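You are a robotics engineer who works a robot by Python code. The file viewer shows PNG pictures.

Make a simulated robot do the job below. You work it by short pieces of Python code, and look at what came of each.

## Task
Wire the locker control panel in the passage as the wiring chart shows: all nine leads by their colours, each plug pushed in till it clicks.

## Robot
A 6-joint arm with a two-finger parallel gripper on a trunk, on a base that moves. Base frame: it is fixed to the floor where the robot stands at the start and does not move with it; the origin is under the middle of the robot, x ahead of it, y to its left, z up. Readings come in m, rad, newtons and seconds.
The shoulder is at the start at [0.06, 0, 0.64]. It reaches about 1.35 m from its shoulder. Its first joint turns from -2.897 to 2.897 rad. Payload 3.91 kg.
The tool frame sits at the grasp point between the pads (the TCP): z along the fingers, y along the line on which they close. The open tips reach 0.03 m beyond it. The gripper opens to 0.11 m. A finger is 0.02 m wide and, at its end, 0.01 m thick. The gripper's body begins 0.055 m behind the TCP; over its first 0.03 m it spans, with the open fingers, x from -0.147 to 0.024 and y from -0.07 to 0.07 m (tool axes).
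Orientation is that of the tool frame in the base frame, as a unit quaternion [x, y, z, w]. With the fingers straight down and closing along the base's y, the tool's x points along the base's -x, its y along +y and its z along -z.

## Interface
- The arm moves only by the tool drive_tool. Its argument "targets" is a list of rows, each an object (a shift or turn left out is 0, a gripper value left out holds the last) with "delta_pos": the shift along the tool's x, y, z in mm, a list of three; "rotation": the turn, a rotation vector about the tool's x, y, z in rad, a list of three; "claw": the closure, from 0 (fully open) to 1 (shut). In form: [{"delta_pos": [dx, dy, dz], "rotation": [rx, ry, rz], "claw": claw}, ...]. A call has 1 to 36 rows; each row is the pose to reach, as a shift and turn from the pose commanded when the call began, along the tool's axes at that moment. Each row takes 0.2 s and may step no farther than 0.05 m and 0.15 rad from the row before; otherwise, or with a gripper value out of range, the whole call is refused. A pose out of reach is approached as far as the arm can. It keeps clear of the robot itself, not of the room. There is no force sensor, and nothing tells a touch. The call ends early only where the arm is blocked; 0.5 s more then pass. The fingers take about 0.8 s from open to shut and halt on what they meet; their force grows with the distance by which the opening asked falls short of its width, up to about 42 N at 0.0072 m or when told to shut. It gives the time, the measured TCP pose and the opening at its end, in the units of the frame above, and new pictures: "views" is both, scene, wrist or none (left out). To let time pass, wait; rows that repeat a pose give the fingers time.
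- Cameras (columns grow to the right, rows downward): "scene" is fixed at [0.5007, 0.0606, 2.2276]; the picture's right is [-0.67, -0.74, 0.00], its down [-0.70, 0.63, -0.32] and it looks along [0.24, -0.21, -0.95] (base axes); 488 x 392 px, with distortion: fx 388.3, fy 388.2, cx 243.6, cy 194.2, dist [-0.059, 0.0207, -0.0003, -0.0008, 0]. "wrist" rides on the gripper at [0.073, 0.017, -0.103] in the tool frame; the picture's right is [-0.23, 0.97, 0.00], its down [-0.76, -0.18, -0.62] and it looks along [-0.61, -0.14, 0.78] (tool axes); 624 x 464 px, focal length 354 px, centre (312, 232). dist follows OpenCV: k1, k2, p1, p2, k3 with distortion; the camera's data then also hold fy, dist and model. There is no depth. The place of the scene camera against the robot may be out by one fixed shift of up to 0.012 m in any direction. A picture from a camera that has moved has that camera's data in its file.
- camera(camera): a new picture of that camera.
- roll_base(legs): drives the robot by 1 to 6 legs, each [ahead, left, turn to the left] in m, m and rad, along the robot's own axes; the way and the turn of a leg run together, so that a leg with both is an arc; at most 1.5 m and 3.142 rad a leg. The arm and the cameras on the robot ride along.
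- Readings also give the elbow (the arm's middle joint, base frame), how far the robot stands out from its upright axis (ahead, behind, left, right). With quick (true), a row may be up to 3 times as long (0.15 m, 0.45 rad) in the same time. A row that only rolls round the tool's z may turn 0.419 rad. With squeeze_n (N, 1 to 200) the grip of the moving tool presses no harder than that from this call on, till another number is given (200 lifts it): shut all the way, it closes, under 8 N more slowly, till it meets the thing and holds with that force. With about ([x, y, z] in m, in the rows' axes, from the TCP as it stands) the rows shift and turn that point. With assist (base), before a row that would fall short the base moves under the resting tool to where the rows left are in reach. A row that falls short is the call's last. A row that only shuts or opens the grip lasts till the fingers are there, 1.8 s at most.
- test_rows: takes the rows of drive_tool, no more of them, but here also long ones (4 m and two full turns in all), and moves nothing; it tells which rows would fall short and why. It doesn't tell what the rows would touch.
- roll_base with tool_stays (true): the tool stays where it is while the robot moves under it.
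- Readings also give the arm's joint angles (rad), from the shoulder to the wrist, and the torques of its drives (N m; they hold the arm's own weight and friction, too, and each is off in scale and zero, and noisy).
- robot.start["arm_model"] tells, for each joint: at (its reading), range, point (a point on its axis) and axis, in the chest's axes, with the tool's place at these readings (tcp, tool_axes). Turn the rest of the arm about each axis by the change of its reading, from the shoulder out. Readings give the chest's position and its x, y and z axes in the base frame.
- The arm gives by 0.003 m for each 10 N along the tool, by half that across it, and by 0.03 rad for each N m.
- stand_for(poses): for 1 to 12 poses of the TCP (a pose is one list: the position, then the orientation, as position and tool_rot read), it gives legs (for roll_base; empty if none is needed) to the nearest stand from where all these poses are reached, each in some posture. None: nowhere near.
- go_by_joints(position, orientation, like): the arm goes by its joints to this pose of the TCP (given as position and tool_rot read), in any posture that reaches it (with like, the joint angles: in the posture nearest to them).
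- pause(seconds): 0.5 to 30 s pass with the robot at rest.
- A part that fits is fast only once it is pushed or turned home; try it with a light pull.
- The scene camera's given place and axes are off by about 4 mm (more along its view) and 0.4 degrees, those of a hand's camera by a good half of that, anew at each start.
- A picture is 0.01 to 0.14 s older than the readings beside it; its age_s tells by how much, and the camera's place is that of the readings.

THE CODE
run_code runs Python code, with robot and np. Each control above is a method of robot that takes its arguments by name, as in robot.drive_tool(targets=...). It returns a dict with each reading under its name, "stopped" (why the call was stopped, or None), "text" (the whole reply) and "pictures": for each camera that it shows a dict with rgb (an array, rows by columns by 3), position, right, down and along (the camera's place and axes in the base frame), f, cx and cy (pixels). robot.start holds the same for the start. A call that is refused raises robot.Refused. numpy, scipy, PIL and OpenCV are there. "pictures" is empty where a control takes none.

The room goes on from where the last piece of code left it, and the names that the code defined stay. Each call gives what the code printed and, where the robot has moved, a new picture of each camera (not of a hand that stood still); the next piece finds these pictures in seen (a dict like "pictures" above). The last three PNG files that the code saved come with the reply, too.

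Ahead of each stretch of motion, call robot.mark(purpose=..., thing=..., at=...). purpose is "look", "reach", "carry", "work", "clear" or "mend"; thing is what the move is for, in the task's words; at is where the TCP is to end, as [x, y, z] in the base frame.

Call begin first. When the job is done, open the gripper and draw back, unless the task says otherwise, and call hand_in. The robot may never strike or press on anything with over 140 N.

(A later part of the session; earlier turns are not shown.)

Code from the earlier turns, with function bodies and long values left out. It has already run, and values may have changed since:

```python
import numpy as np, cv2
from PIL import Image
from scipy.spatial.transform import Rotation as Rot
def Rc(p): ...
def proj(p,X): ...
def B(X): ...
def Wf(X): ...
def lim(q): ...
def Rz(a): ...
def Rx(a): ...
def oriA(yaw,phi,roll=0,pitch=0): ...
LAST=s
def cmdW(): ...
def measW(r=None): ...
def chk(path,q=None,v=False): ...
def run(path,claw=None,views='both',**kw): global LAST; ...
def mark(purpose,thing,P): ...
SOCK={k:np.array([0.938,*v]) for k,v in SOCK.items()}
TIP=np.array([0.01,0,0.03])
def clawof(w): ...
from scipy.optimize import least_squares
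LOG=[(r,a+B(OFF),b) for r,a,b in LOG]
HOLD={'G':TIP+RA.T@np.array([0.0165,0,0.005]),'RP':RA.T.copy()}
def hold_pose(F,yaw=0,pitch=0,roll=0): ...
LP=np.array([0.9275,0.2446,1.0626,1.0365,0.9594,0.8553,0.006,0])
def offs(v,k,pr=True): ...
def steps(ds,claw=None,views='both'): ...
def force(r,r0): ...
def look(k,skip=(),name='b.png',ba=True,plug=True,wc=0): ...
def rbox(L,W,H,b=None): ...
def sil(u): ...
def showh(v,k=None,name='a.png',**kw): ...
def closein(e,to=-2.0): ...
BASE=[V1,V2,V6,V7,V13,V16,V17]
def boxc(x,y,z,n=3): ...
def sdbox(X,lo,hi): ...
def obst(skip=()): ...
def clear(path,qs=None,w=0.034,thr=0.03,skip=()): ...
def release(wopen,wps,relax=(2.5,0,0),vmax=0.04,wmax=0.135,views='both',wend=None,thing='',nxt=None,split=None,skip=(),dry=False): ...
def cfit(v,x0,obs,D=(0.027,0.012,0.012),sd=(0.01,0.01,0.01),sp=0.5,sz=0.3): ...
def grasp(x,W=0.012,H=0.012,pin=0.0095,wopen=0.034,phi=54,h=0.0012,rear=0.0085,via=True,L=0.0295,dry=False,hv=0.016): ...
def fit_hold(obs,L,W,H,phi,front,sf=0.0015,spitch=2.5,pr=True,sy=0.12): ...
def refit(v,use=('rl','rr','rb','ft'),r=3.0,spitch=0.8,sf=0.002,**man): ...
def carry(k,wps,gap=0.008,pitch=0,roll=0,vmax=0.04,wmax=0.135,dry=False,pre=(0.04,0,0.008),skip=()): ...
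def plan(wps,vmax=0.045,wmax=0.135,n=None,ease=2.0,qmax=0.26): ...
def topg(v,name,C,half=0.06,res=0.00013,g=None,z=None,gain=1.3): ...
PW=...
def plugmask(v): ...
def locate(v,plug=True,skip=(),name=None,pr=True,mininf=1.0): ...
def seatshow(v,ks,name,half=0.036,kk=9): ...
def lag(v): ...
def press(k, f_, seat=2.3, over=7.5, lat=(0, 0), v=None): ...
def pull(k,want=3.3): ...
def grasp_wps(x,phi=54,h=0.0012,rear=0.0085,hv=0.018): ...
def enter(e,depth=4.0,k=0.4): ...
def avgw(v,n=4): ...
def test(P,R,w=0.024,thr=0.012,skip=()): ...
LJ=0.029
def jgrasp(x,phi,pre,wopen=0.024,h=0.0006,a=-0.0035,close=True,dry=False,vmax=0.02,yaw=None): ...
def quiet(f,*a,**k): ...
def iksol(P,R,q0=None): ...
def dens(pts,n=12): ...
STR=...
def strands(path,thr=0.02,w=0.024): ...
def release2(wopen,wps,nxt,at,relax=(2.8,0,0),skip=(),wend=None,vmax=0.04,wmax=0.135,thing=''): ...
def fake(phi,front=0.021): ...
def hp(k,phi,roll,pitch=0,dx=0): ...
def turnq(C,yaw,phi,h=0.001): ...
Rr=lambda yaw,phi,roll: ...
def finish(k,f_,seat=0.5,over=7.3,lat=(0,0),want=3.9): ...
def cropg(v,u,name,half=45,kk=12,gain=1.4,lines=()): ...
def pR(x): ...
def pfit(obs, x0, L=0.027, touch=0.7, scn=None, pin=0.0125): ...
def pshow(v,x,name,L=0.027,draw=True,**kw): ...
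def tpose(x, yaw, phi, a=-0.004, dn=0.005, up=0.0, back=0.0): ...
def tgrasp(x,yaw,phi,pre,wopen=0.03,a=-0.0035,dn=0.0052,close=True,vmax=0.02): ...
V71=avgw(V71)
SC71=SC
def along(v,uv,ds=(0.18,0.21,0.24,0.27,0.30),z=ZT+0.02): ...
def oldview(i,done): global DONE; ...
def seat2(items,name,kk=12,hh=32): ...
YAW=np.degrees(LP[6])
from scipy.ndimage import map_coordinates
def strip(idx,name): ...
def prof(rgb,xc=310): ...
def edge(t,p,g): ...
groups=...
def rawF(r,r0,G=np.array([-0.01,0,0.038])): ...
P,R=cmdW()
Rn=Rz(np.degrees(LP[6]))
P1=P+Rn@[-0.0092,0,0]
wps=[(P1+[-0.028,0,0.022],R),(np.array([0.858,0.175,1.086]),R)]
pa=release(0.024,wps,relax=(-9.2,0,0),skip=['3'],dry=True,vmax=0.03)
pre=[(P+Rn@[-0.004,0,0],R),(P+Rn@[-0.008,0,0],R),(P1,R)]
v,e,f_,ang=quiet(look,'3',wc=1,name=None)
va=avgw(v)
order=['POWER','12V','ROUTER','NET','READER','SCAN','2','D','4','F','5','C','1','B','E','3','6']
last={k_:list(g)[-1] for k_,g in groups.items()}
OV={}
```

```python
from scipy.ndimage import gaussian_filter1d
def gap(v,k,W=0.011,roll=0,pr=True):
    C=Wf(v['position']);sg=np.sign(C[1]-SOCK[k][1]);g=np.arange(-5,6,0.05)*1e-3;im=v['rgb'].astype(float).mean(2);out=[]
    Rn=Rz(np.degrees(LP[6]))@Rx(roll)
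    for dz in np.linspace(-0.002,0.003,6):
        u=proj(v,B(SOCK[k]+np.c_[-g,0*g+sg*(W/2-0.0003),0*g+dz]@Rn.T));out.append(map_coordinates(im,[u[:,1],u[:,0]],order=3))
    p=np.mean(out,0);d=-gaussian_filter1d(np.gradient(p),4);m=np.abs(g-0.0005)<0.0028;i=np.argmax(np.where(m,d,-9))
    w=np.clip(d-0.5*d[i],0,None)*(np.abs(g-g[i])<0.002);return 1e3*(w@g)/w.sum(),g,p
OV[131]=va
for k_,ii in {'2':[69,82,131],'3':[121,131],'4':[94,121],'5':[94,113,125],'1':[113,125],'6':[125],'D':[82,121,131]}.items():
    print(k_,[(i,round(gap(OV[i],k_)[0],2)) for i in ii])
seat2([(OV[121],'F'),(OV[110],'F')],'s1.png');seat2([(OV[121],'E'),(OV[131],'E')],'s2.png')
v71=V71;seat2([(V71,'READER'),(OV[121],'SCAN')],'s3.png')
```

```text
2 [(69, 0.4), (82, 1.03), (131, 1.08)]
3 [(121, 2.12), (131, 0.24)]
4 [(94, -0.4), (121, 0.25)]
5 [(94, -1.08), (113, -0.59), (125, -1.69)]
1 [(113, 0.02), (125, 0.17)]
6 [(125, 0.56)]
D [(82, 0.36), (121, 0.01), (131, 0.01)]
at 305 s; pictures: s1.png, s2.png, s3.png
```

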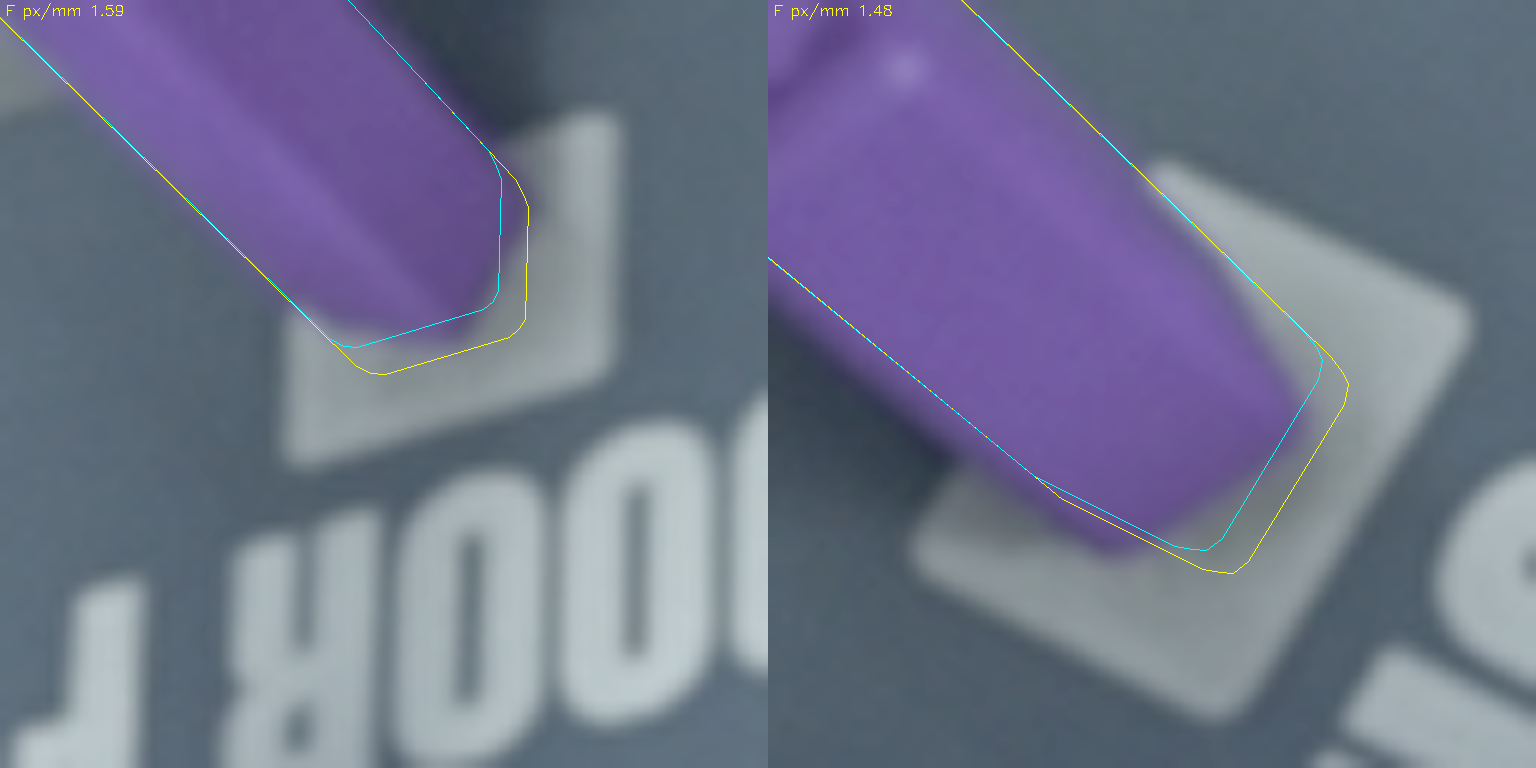

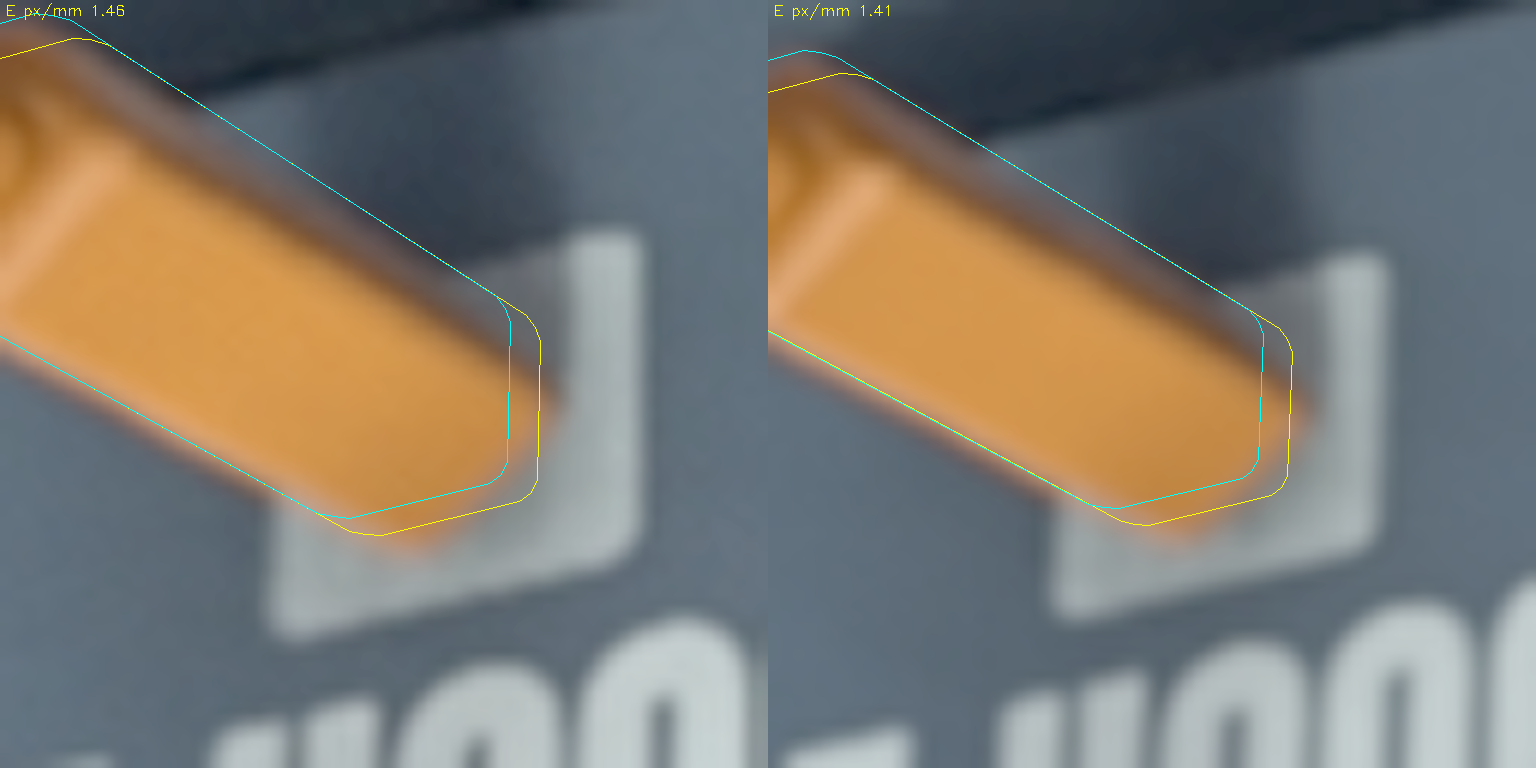

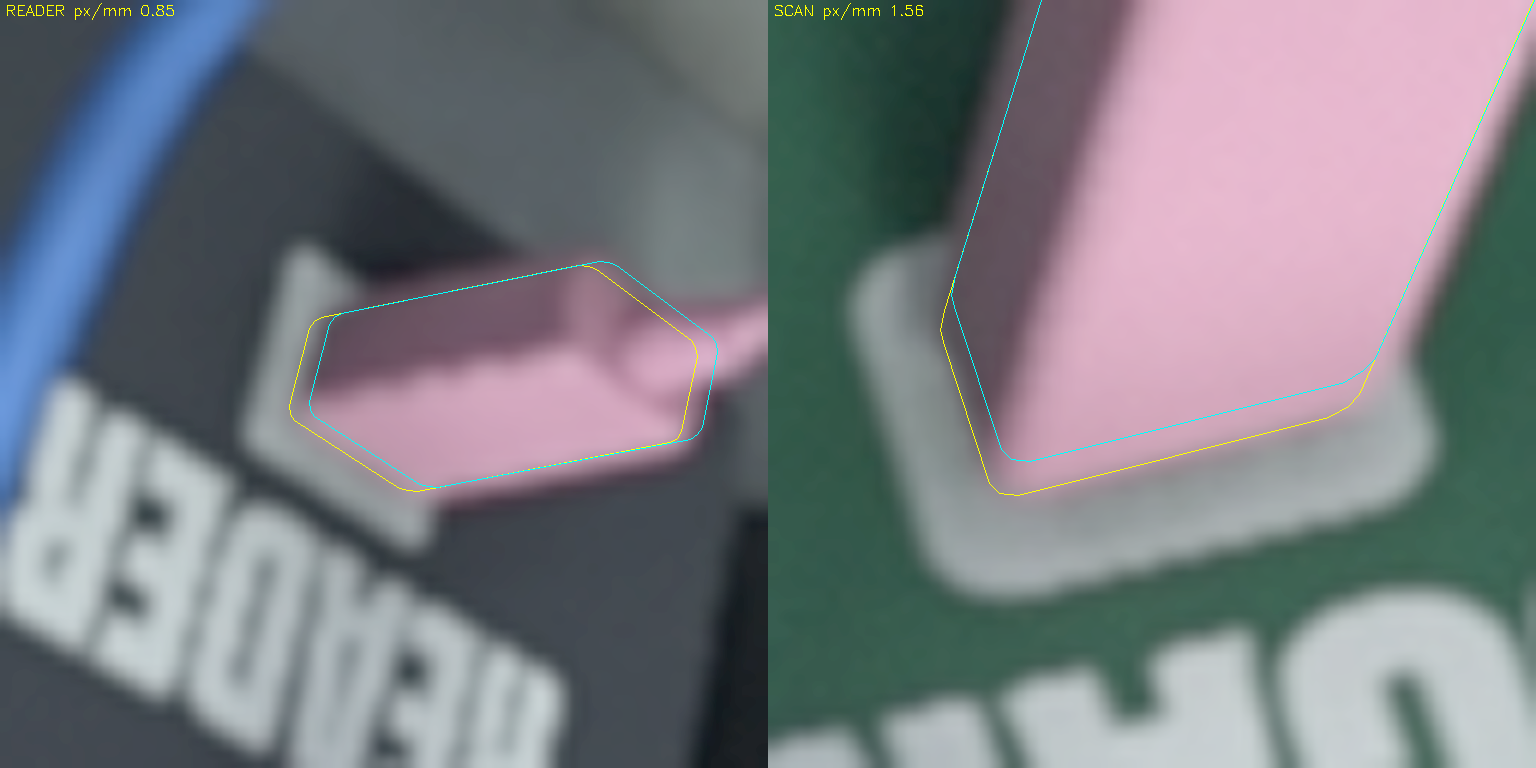

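```python
def seat3(items,name,kk=12,hh=32,gaps=(0,0.002)):
    ims=[]
    for v,k,roll in items:
        w,h=PW.get(k,(.011,.011));u=proj(v,B(SOCK[k]-[0.008,0,0]))
        x0,y0=int(np.clip(u[0]-hh,0,624-2*hh)),int(np.clip(u[1]-hh,0,464-2*hh))
        c=cv2.resize(v['rgb'][y0:y0+2*hh,x0:x0+2*hh],None,fx=kk,fy=kk,interpolation=cv2.INTER_CUBIC);c=(255*(c/255.)**(1/1.6)).astype(np.uint8)
        for g,col in zip(gaps,((255,255,0),(0,255,255))):
            Lk=0.028
            X=SOCK[k]+(rbox(Lk,w,h)+[-Lk/2-g,0,0])@(Rz(np.degrees(LP[6]))@Rx(roll)).T
            cv2.polylines(c,[np.round((sil(proj(v,B(X)))[0]-[x0,y0]+.5)*kk).astype(np.int32)],True,col,1)
        cv2.putText(c,k+' roll %d px/mm %.2f'%(roll,np.linalg.norm(proj(v,B(SOCK[k]))-proj(v,B(SOCK[k]-[0.001,0,0])))),(5,15),0,0.5,(255,255,0));ims.append(c)
    Image.fromarray(np.hstack(ims)).save(name)
for i in(79,110):
    print(i,np.round(Rot.from_matrix(measW(LOG[i][0])[1]@oriA(0,0).T).as_euler('XYZ',degrees=True),1))
seat3([(OV[121],'F',-30),(OV[110],'F',-30)],'s1.png');seat3([(OV[121],'F',30),(OV[110],'F',30)],'s2.png');seat3([(OV[121],'E',35),(OV[121],'E',-35)],'s3.png')
```

```text
79 [ 30.1 -45.9   0.4]
110 [ 52.1 -39.9   0.3]
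at 305 s; pictures: s1.png, s2.png, s3.png
```

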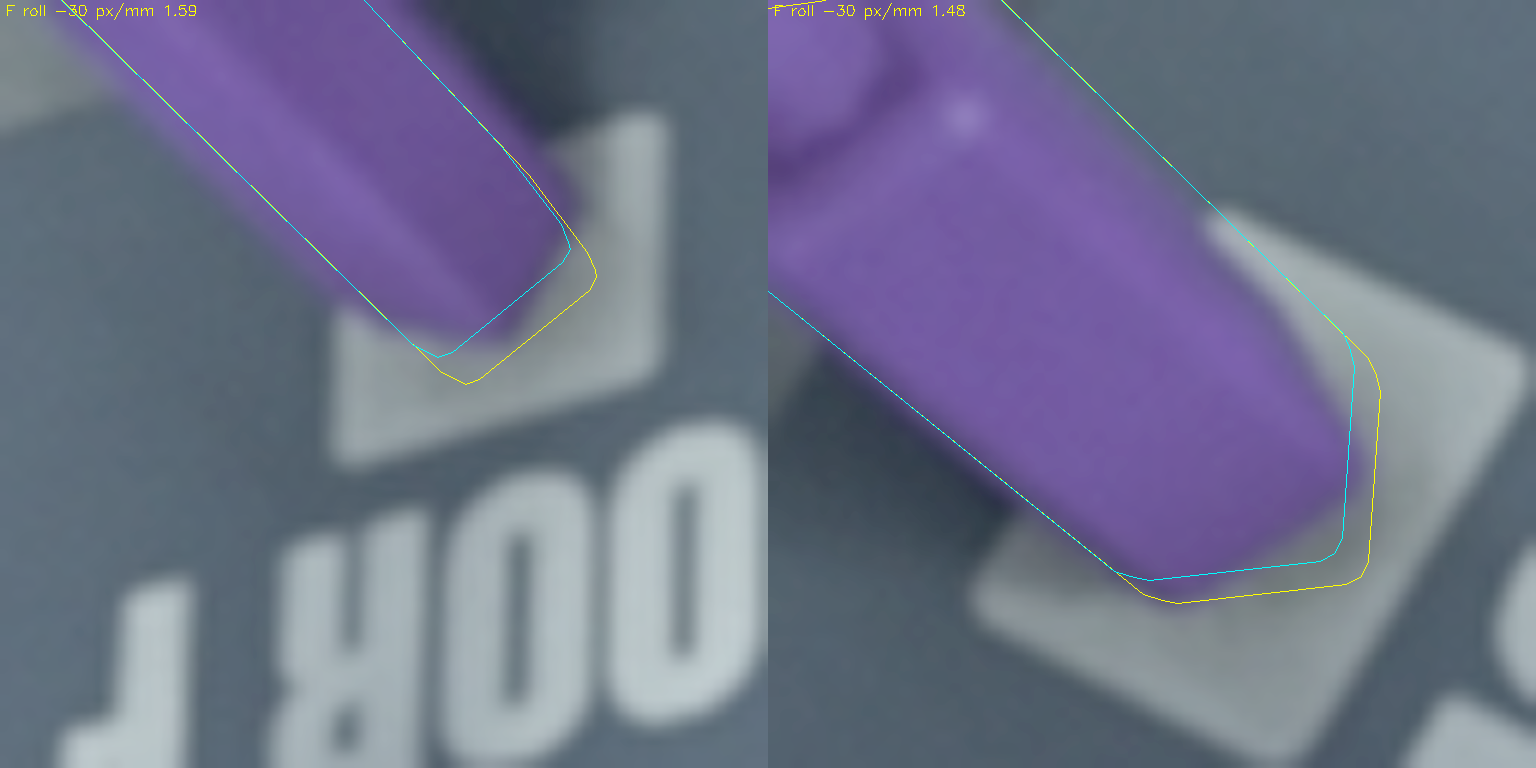

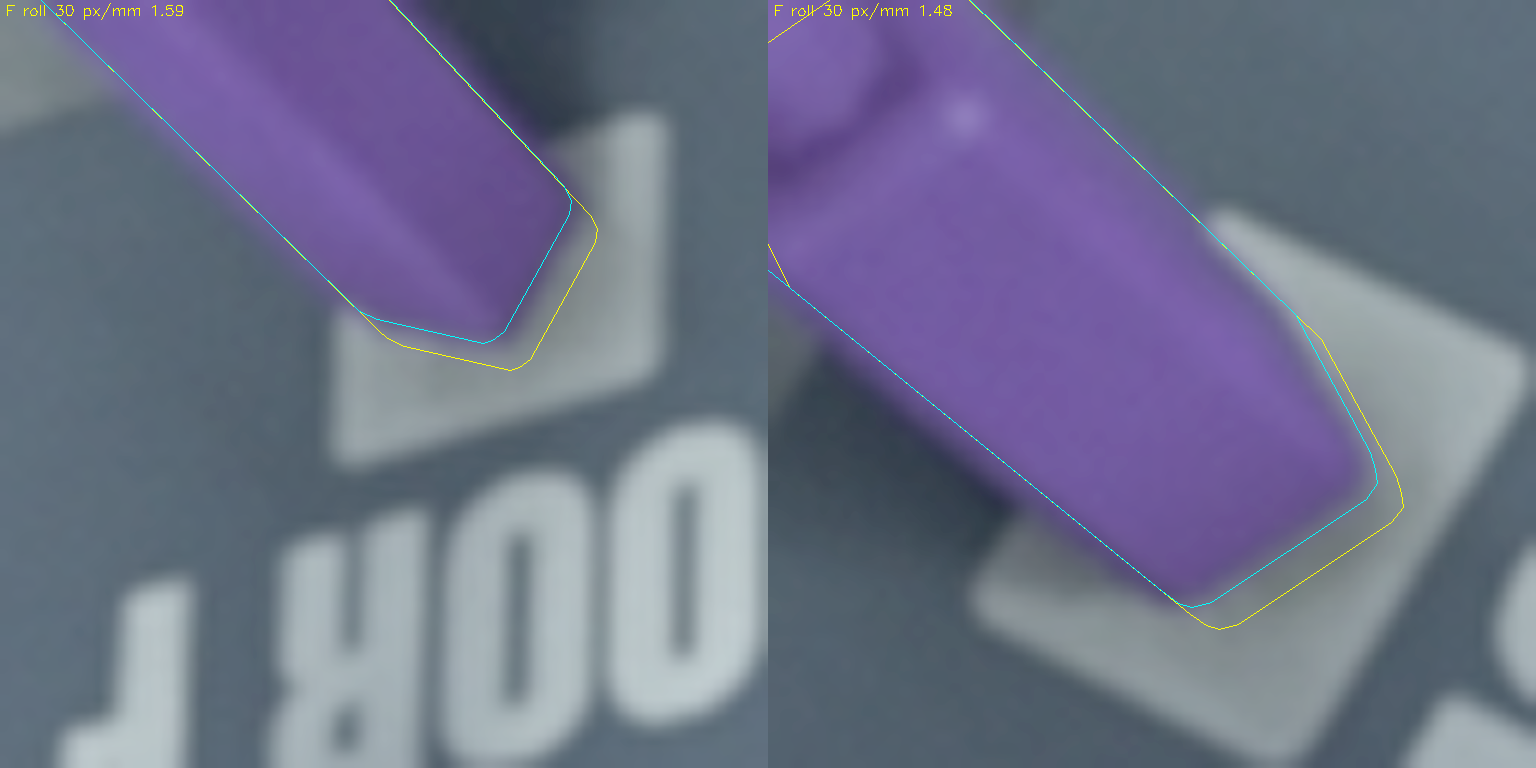

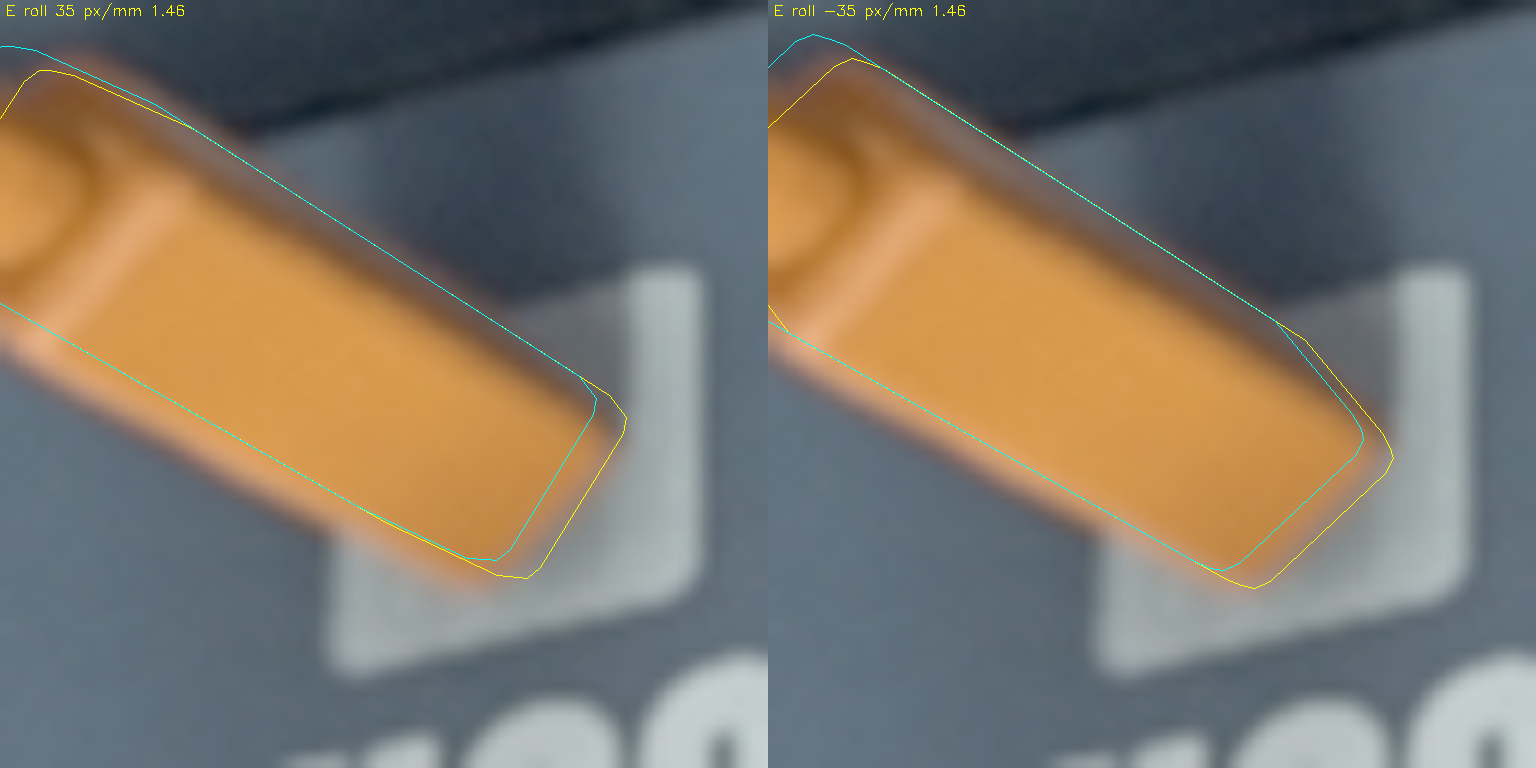

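```python
seat3([(OV[82],'F',30),(OV[131],'F',30)],'s1.png')
# cords near the right-hand doors, drawn over stored pictures
def drawS(v,name,keys,kk=2,gain=1.3):
    c=cv2.resize(v['rgb'],None,fx=kk,fy=kk,interpolation=cv2.INTER_CUBIC);c=(255*(c/255.)**(1/gain)).astype(np.uint8)
    for n in keys:
        X=B(STR[n]);ok=((X-v['position'])@Rc(v))[:,2]>0.03
        for u in proj(v,X[ok]): cv2.circle(c,tuple(int(a) for a in np.round((u+.5)*kk)),2,(255,255,255),-1)
    if name: Image.fromarray(c).save(name)
    return c
drawS(V71,'s2.png',['orangeE','greenD','purpleF'])
s71=drawS(SC71,None,['orangeE','greenD','purpleF'],kk=10);Image.fromarray(s71[1300:2400,2100:3100]).save('s3.png')
```

```text
at 305 s; pictures: s1.png, s2.png, s3.png
```

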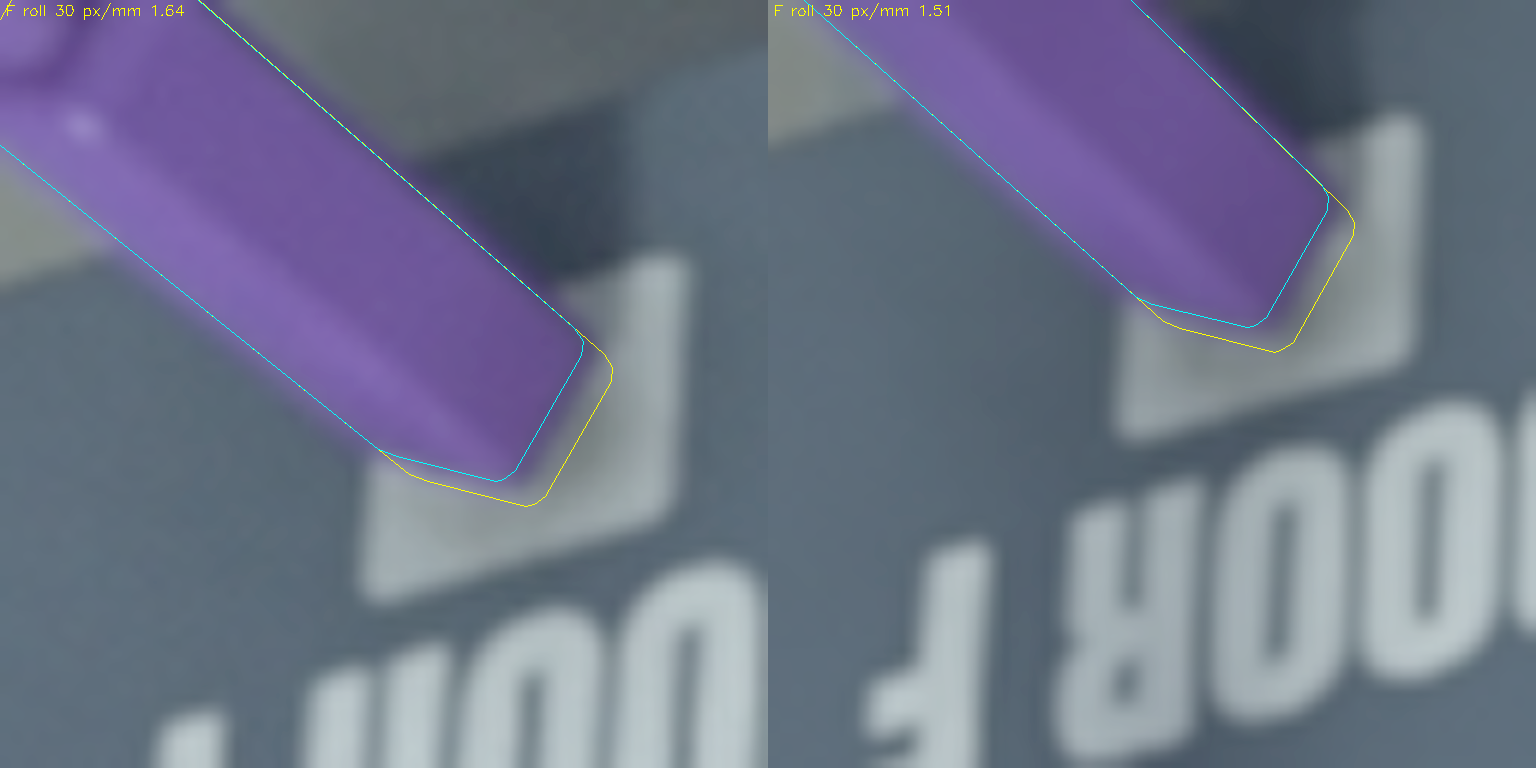

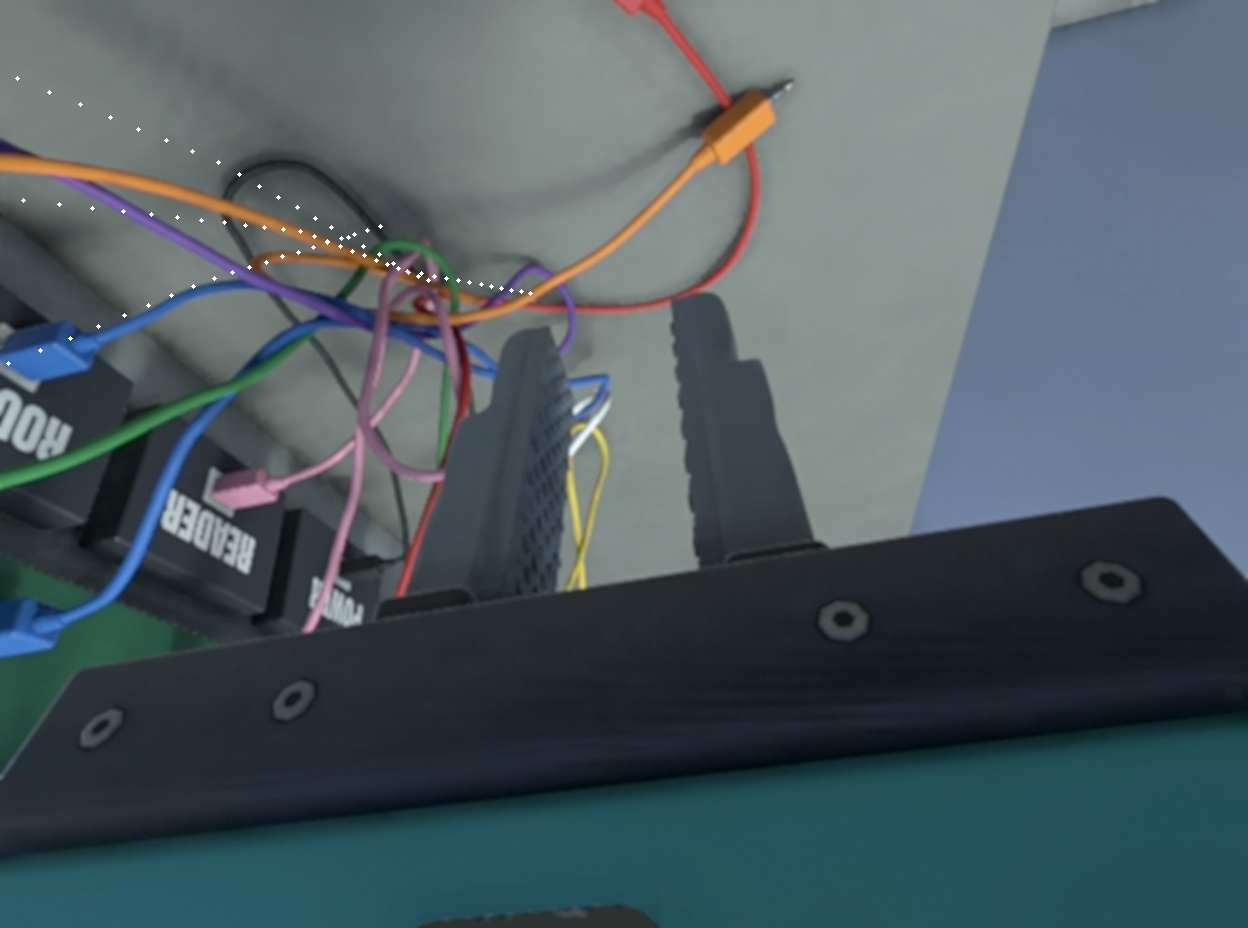

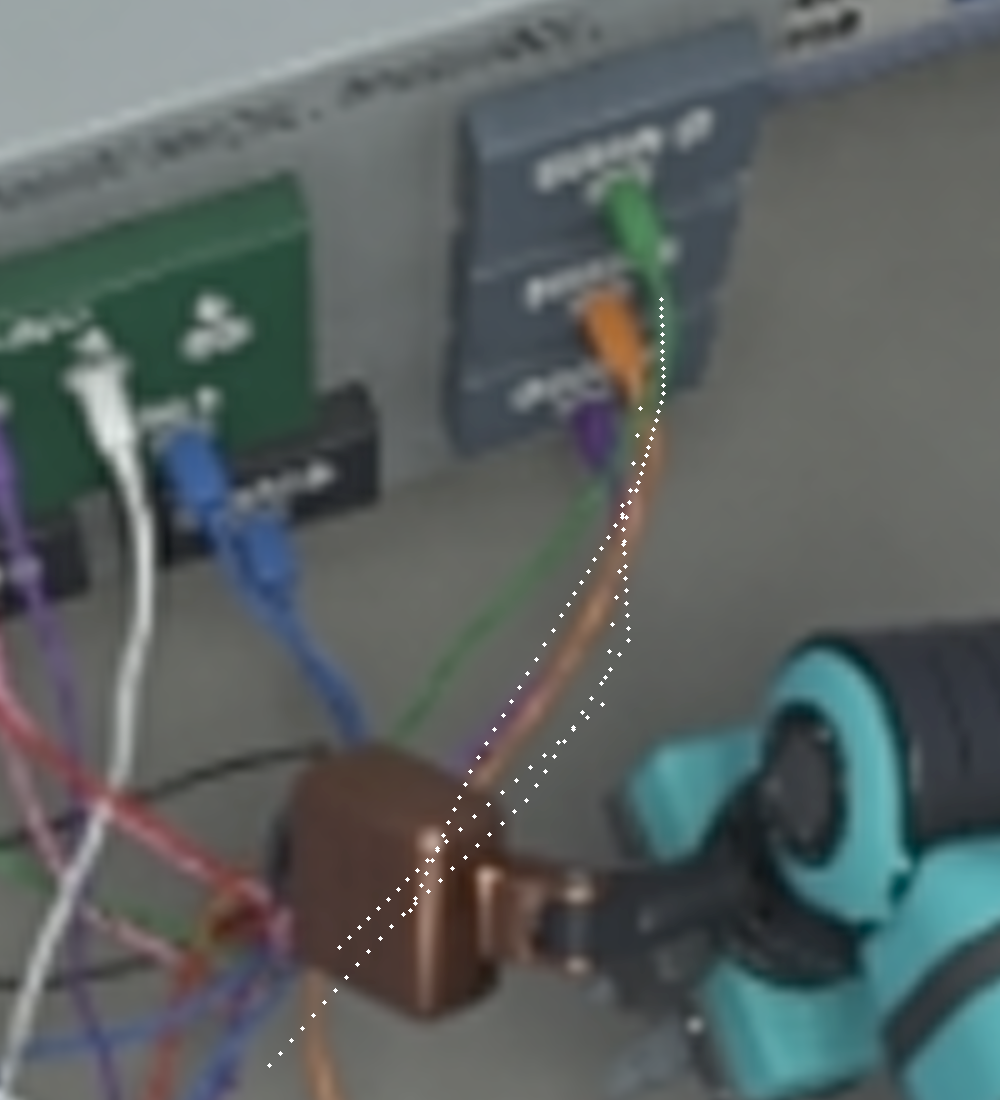

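```python
def bez(Pts,n=60):
    t=np.linspace(0,1,n)[:,None];a,b,c,d=Pts;return (1-t)**3*a+3*(1-t)**2*t*b+3*(1-t)*t*t*c+t**3*d
def fitS(k,end,obs):
    a=SOCK[k]-[0.04,0,0]
    def curve(x,n=400): return bez([a,a-[x[0],0,0],x[1:4],x[4:7]],n)
    def f(x):
        X=B(curve(x));out=[]
        for v,pts,w in obs:
            ok=((X-v['position'])@Rc(v))[:,2]>0.03;u=proj(v,X[ok])
            for p in pts:
                d=u-p;i=min(np.argmin((d**2).sum(1)),len(u)-2);tn=u[i+1]-u[i];tn/=np.linalg.norm(tn);out.append((d[i][0]*tn[1]-d[i][1]*tn[0])/w)
        return np.r_[out,(x[4:7]-end)/0.01,(x[0]-0.045)/0.015,(x[1:4]-x0[1:4])/0.03]
    x0=np.r_[0.045,0.6*np.array(end)+0.4*a+[-0.01,0,0],end];o=least_squares(f,x0);print(k,'chi2',round(2*o.cost,1),np.round(curve(o.x,7),3).tolist());return curve(o.x,50)
sc=lambda L:np.array(L)/10+[209.5,129.5];wr=lambda L:np.array(L)/2-0.5
STR['orangeE']=fitS('E',[0.772,0.135,0.845],[(SC71,sc([(648,480),(625,560),(590,630),(540,705),(490,780)]),0.7),(V71,wr([(0,163),(100,175),(200,198),(300,232),(400,272)]),3)])
STR['greenD']=fitS('D',[0.79,0.125,0.85],[(SC71,sc([(665,340),(650,400),(620,455),(580,515),(520,585),(460,660),(400,740)]),0.7),(V71,wr([(0,478),(100,445),(200,402),(280,358),(330,310)]),3)])
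STR['purpleF']=fitS('F',[0.775,0.135,0.865],[(SC71,sc([(530,690),(460,765)]),0.7),(V71,wr([(0,148),(100,195),(200,248),(300,298),(370,325)]),3)])
for phi in(40,46,52,58):
    for roll in(30,45,60):
        P,R=hp('F',phi,roll,dx=-0.001);s=iksol(P,R)
        print(phi,roll,np.round(P,3),[round(lim(q),2) for q in s],end=' ')
        c=quiet(clear,[(P,R)],np.array([s[0],s[0]]) if s else None,w=0.024,thr=0.02,skip=['F']);st=quiet(strands,[(P,R)],0.02)
        print([q[:3] for q in c],[q[:3] for q in st])
```

```text
E chi2 7.5 [[0.889, -0.0, 0.968], [0.87, 0.002, 0.959], [0.854, 0.01, 0.939], [0.839, 0.025, 0.912], [0.821, 0.049, 0.884], [0.8, 0.085, 0.861], [0.772, 0.134, 0.848]]
D chi2 12.2 [[0.889, -0.0, 1.063], [0.865, 0.008, 1.052], [0.847, 0.029, 1.026], [0.833, 0.059, 0.988], [0.821, 0.09, 0.944], [0.809, 0.119, 0.899], [0.795, 0.139, 0.859]]
F chi2 1.0 [[0.889, -0.0, 0.873], [0.868, 0.006, 0.873], [0.849, 0.024, 0.874], [0.831, 0.049, 0.875], [0.813, 0.079, 0.875], [0.796, 0.11, 0.874], [0.779, 0.138, 0.871]]
40 30 [ 0.895 -0.014  0.895] [0.85, 0.42] [(1.7, 'body', 'plug E'), (5.8, 'fingers', 'doorsR')] [(2, 'body', 'orangeE'), (12, 'fingers', 'purpleF'), (18, 'fingers', 'orangeE')]
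40 45 [ 0.895 -0.019  0.891] [0.84, 0.52] [(5.8, 'fingers', 'doorsR'), (12.2, 'body', 'plug E')] [(12, 'fingers', 'purpleF'), (13, 'body', 'orangeE')]
40 60 [ 0.895 -0.023  0.886] [0.81, 0.57] [(5.8, 'fingers', 'doorsR')] [(12, 'fingers', 'purpleF')]
46 30 [ 0.892 -0.013  0.894] [0.79, 0.55] [(7.2, 'fingers', 'doorsR'), (11.3, 'body', 'plug E')] [(4, 'body', 'orangeE'), (10, 'fingers', 'purpleF'), (17, 'fingers', 'orangeE')]
46 45 [ 0.892 -0.018  0.89 ] [0.78, 0.64] [(7.2, 'fingers', 'doorsR'), (14.7, 'body', 'plug E')] [(10, 'fingers', 'purpleF'), (14, 'body', 'orangeE')]
46 60 [ 0.892 -0.022  0.885] [0.76, 0.66] [(7.2, 'fingers', 'doorsR')] [(10, 'fingers', 'purpleF')]
52 30 [ 0.889 -0.012  0.892] [0.74, 0.74] [(8.8, 'fingers', 'doorsR')] [(7, 'body', 'orangeE'), (8, 'fingers', 'purpleF'), (17, 'fingers', 'orangeE')]
52 45 [ 0.889 -0.017  0.889] [0.72, 0.72] [(8.8, 'fingers', 'doorsR')] [(8, 'fingers', 'purpleF'), (16, 'body', 'orangeE')]
52 60 [ 0.889 -0.02   0.884] [0.7, 0.7] [(8.8, 'fingers', 'doorsR')] [(8, 'fingers', 'purpleF')]
58 30 [ 0.887 -0.011  0.891] [0.69, 0.69] [(10.5, 'fingers', 'doorsR')] [(7, 'fingers', 'purpleF'), (10, 'body', 'orangeE'), (17, 'fingers', 'orangeE')]
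58 45 [ 0.887 -0.015  0.887] [0.67, 0.67] [(10.5, 'fingers', 'doorsR')] [(7, 'fingers', 'purpleF'), (17, 'body', 'orangeE')]
58 60 [ 0.887 -0.019  0.883] [0.66, 0.66] [(10.5, 'fingers', 'doorsR')] [(7, 'fingers', 'purpleF')]
at 305 s; pictures: none, as the robot has not moved
```

```python
k='6';Ps,Rs=hold_pose(SOCK[k]+[-0.0008,-0.0008,0.0],YAW,0,0)
pa=plan([(Ps+[-0.024,0.004,0.021],Rs),(Ps+[-0.009,0,0.008],Rs),(Ps,Rs)],vmax=0.018);qs=chk(pa);c=clear(pa,qs,w=0.024,skip=[k]);strands(pa)
print(np.round([p for p,_ in pa],4))
assert c[0][0]>2
mark('mend','orange lead plug in socket 6 (stands 0.6 mm proud)',Ps)
run(pa)
VIEWS=BASE.copy()
v,e,f_,ang=quiet(look,k,wc=1,name=None);offs(v,k);R0=LAST;f0=f_.copy()
va=avgw(v);t,p=prof(va['rgb']);a,b=edge(t,p,199),edge(t,p,209);print(a,b,b-a,'gap3',gap(va,'3')[0] if proj(va,B(SOCK['3']))[0]<612 else None)
showh(va,k,'a.png')
```

```text
rows 6 min margin 1.096 max dq 0.03 end [ 0.2544  0.2221  0.      1.4047 -0.1201  0.8696  0.1977]
clear [(4.6, 'fingers', 'board', 5), (8.1, 'gopro', 'box', 5), (12.1, 'fingers', 'plug 5', 4)]
strands [(11, 'fingers', 'orange6', 3), (15, 'fingers', 'white5', 2)]
[[0.8586 0.1709 1.086 ]
 [0.8616 0.1587 1.0853]
 [0.8704 0.1437 1.0823]
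 [0.8836 0.1387 1.0718]
 [0.8929 0.1385 1.0634]
 [0.8961 0.1385 1.0606]]
t 306.3 P [0.8949 0.1395 1.0612] err mm [-1.1601  1.0066  0.556 ] rot err deg [-0.0722  0.2456  0.3145] w 0.0239
6 tip mm [12.89  1.49 -0.07] front mm [-1.11  1.44 -0.01] yaw,pitch,roll [ 0.2   0.23 -0.13] pose-cmd [-0.28  2.14  0.12]
199.0941248141555 208.5217811823204 9.427656368164918 gap3 0.1378943599317718
at 306 s; pictures: scene, wrist, a.png
```

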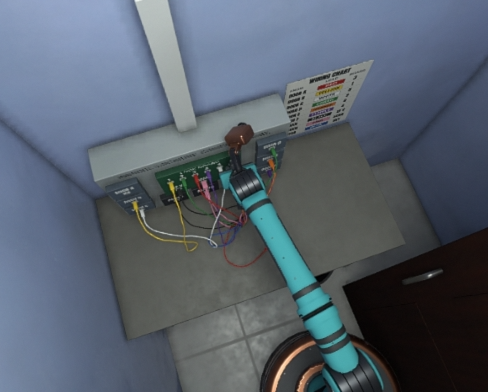

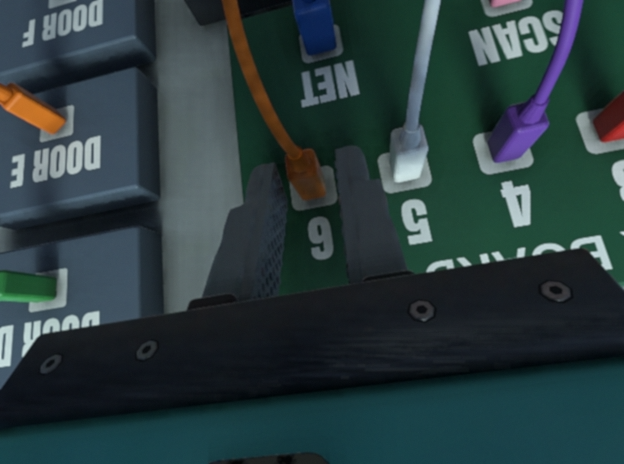

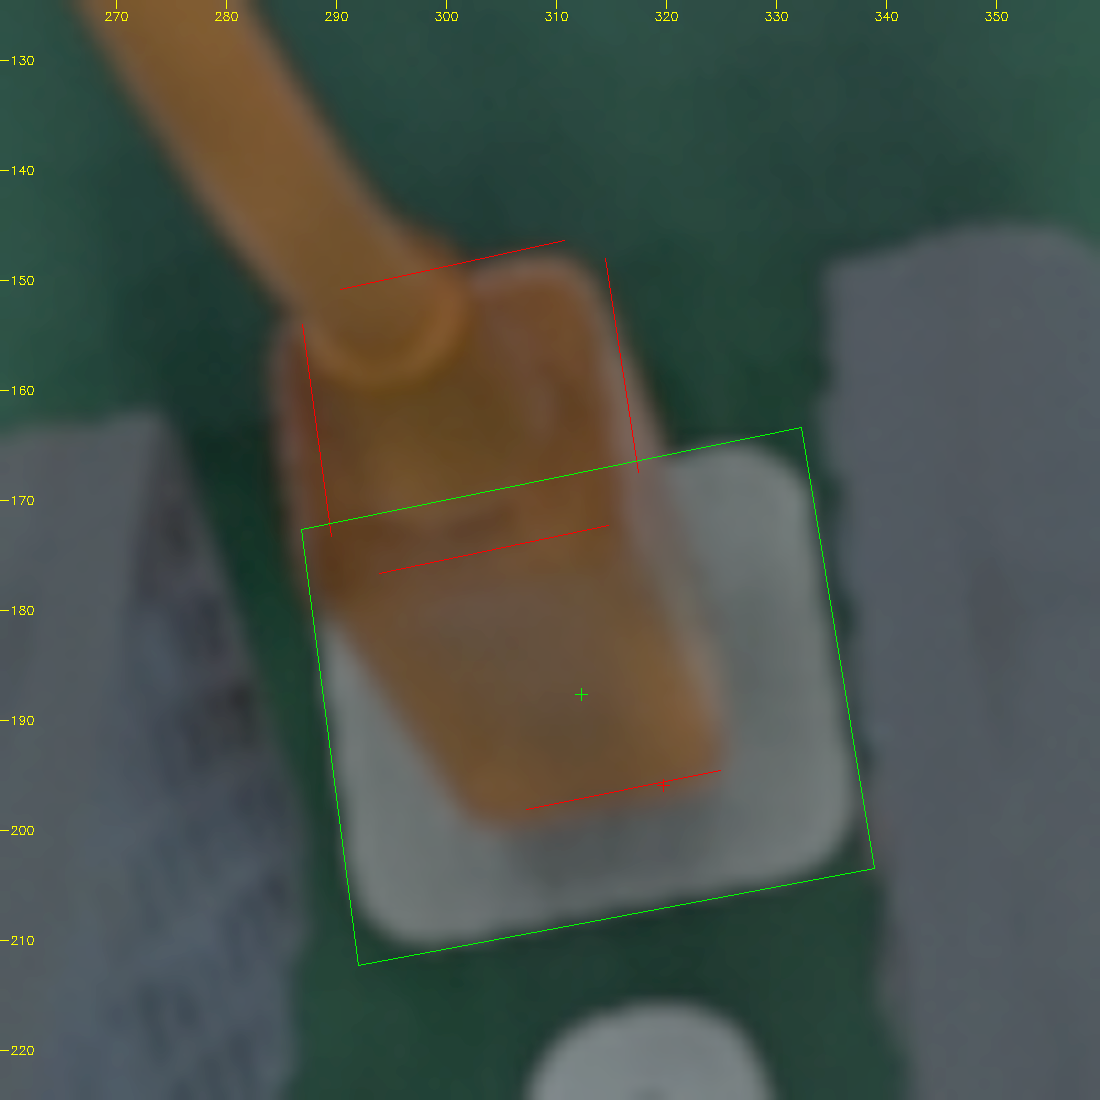

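```python
mark('work','orange lead plug pressed home in socket 6',cmdW()[0]+[0.001,0,0])
steps([(0,-1.0,0)]+[(10.8*a,-1.0,0) for a in(0.22,0.45,0.67,0.87,1)],[1.0]*6)
v,e,f_,ang=quiet(look,k,name=None);offs(v,k);print('F',np.round(force(LAST,R0),1),'advance mm',np.round(1e3*(f_-f0),2))
va=avgw(v);t,p=prof(va['rgb']);a,b=edge(t,p,199),edge(t,p,208);print(a,b,b-a)
showh(va,k,'a.png')
```

```text
t 307.8 P [0.8953 0.1387 1.0619] err mm [-11.6064   1.116    1.256 ] rot err deg [ 0.0104  1.4475 -0.3175] w 0.0108
6 tip mm [13.59  0.01 -0.52] front mm [-0.4   0.07 -0.17] yaw,pitch,roll [-0.25  1.44  0.06] pose-cmd [-9.87  1.86  0.63]
F [-36.4  -1.5  -6.6] advance mm [ 0.71 -1.37 -0.16]
199.18811249093213 208.17750336405777 8.989390873125643
at 308 s; pictures: scene, wrist, a.png
```

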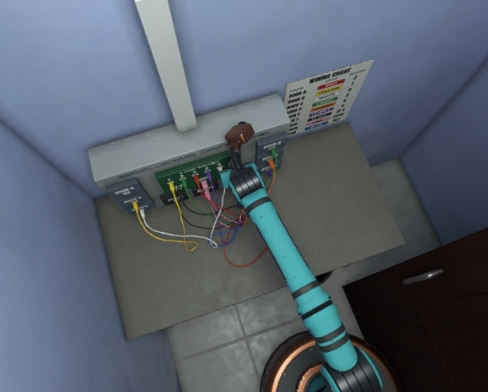

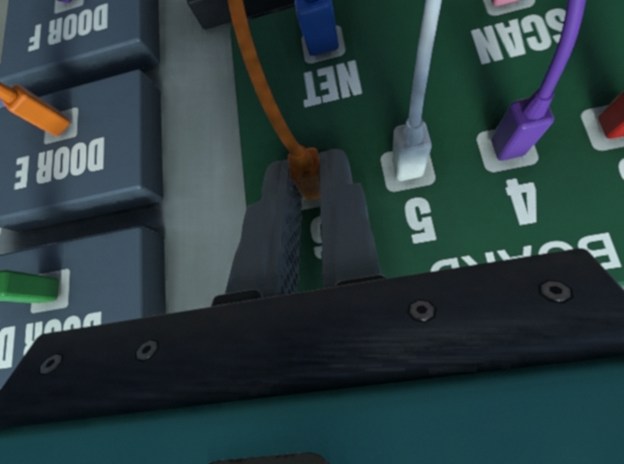

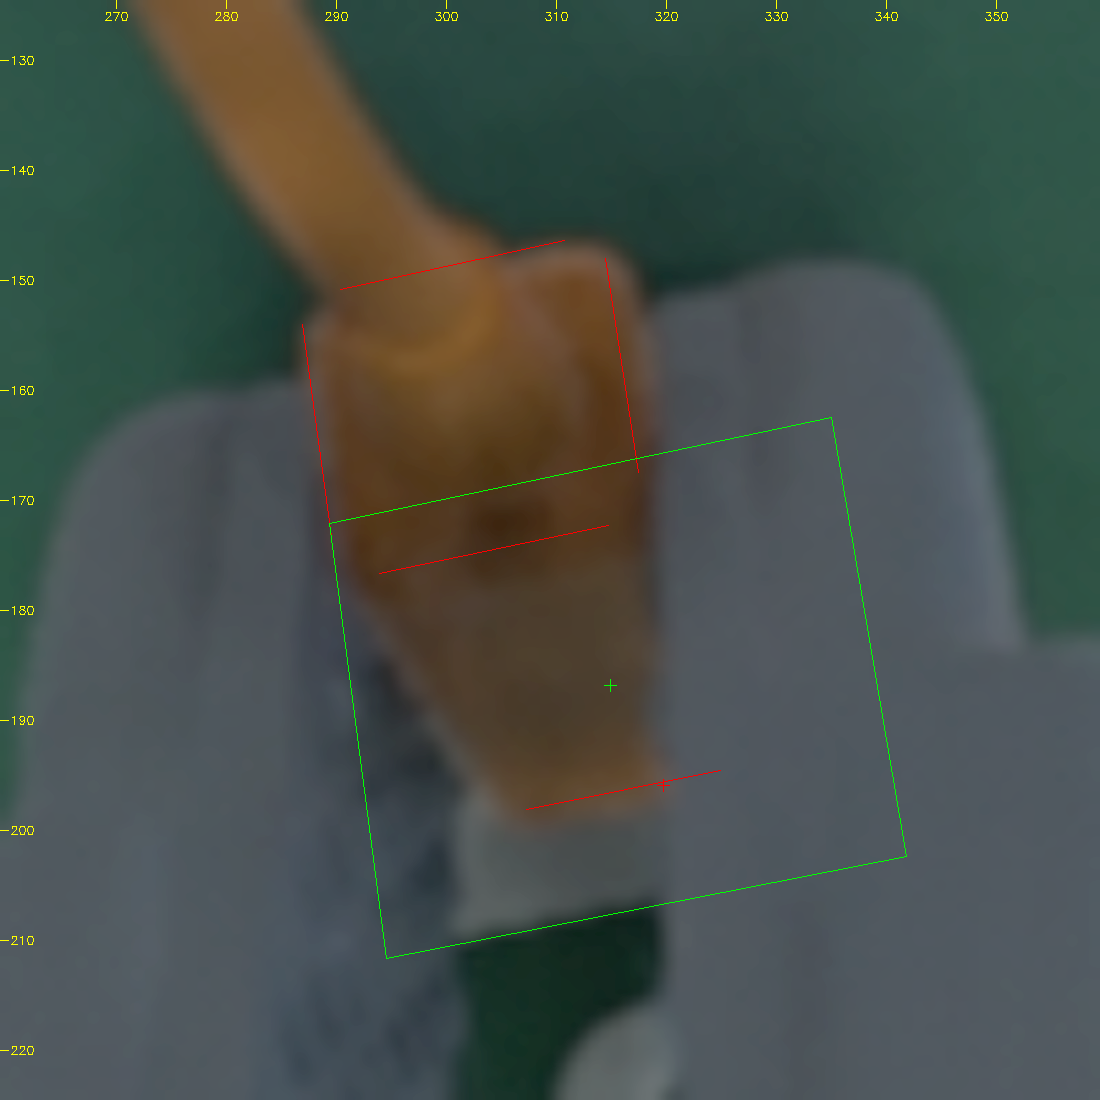

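```python
phiF,rollF=52,31
HF=fake(phiF);print(HF['G'])
PF,RF=hp('F',phiF,rollF,dx=-0.0015);uF=Rx(rollF)@[0,0,1.];sF=Rx(rollF)@[0,1.,0]
P,R=cmdW();Rn=Rz(YAW);P1=P+Rn@[-0.0092,0,0]
def pathF(a1,a2,a3):
    return [(P1+[-0.028,0,0.022],R),a1,a2,a3,(PF+[-0.014,0,0]+uF*0.012,RF)]
wps=pathF((np.array([0.825,0.03,1.105]),Rr(0,41,10)),(np.array([0.812,-0.065,1.02]),Rr(0,48,25)),(PF+[-0.05,0,0]+uF*0.035-sF*0.022,RF))
pa=release(0.024,wps,relax=(-9.2,0,0),skip=['6','F'],dry=True);strands(pa,0.02)
print(np.round([p for p,_ in pa],3))
fin=plan([(PF,RF)],n=1);pa2=[(pa[-1][0]+(PF-pa[-1][0])*a,RF) for a in(0.33,0.66,1)];clear(pa2,None,w=0.024,skip=['F'],thr=0.02);strands(pa2)
```

```text
[-0.0057  0.      0.0444]
rows 16 min margin 0.679 max dq 0.18 end [ 0.5757  0.1888  0.      1.8441  1.246   0.4902 -0.8698]
clear [(3.0, 'fingers', 'board', 0), (7.7, 'gopro', 'box', 0), (13.0, 'fingers', 'plug 5', 2), (23.4, 'fingers', 'doorsR', 15)]
strands [(9, 'fingers', 'purpleF', 15), (13, 'fingers', 'orange6', 3), (18, 'fingers', 'orangeE', 15)]
[[ 0.898  0.137  1.061]
 [ 0.898  0.137  1.061]
 [ 0.892  0.137  1.066]
 [ 0.873  0.137  1.081]
 [ 0.849  0.115  1.094]
 [ 0.836  0.078  1.101]
 [ 0.827  0.039  1.105]
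 [ 0.82   0.001  1.097]
 [ 0.816 -0.031  1.074]
 [ 0.813 -0.057  1.044]
 [ 0.813 -0.065  1.006]
 [ 0.818 -0.062  0.966]
 [ 0.828 -0.056  0.928]
 [ 0.851 -0.04   0.906]
 [ 0.869 -0.024  0.903]
 [ 0.875 -0.019  0.902]]
clear [(9.4, 'fingers', 'doorsR', 2)]
strands [(8, 'body', 'orangeE', 2), (8, 'fingers', 'purpleF', 2), (18, 'fingers', 'orangeE', 0)]
at 308 s; pictures: none, as the robot has not moved
```

```python
R0_=oriA(0,phiF).T
HOLD.update(G=TIP+R0_@[0.019,0,0.0045],RP=R0_,pin=0.014,phi=phiF,L=LJ,W=0.011,H=0.011,front=0.019)
PF,RF=hold_pose(SOCK['F']+[-0.0015,0,0],YAW,0,rollF)
wps=pathF((np.array([0.825,0.03,1.105]),Rr(0,41,10)),(np.array([0.812,-0.065,1.02]),Rr(0,48,25)),(PF+[-0.05,0,0]+uF*0.037-sF*0.02,RF))
pa=release(0.024,wps,relax=(-9.2,0,0),skip=['6','F'],dry=True);strands(pa,0.02)
pre=[(P+Rn@[-0.004,0,0],R),(P+Rn@[-0.008,0,0],R),(P1,R)]
mark('mend','purple lead plug in DOOR F (stands 1.6 mm proud)',PF)
run(pre+pa,[1.0]*3+[clawof(0.024)]*len(pa))
VIEWS=BASE.copy();k='F'
v,e,f_,ang=look(k,wc=1,name=None)
va=avgw(v);seat3([(va,'F',30)],'s1.png',kk=14,hh=36)
```

```text
rows 16 min margin 0.683 max dq 0.18 end [ 0.5744  0.1923  0.      1.8412  1.247   0.4889 -0.8702]
clear [(3.0, 'fingers', 'board', 0), (7.7, 'gopro', 'box', 0), (13.0, 'fingers', 'plug 5', 2), (21.4, 'fingers', 'doorsR', 15)]
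strands [(8, 'fingers', 'purpleF', 14), (12, 'fingers', 'orange6', 3), (18, 'fingers', 'orangeE', 15)]
t 312.2 P [ 0.877  -0.0206  0.8986] err mm [ 0.2097 -2.4842 -2.9761] rot err deg [0.1899 0.2679 0.0445] w 0.024
F tpl [1.7 1.3] inf 9 bad 0.14
layout [ 927.1  244.7 1062.8 1036.7  959.8  855.7    6.4    0.3] sd [0.7 0.2 0.3 0.3 0.3 0.3 1.3 0.3]
mount [ 0.97  1.6   1.2   0.03 -0.09  0.17  0.93] [0.35 0.24 0.61 0.06 0.04 0.05 0.21] chi2 87 203
[-0.14 -1.51 -1.06 -0.01  0.01 -0.01] {'F': (-0.1, 0.0)}
tau [1.09, -35.29, 0.67, -19.69, 0.61, -0.35, -0.1]
F tip mm [-1.26 -9.12  7.2 ] front mm [-15.26  -9.11   7.26] yaw,pitch,roll [-0.06  0.25 31.12] pose-cmd [ 0.4  -2.87 -2.75]
at 312 s; pictures: scene, wrist, s1.png
```

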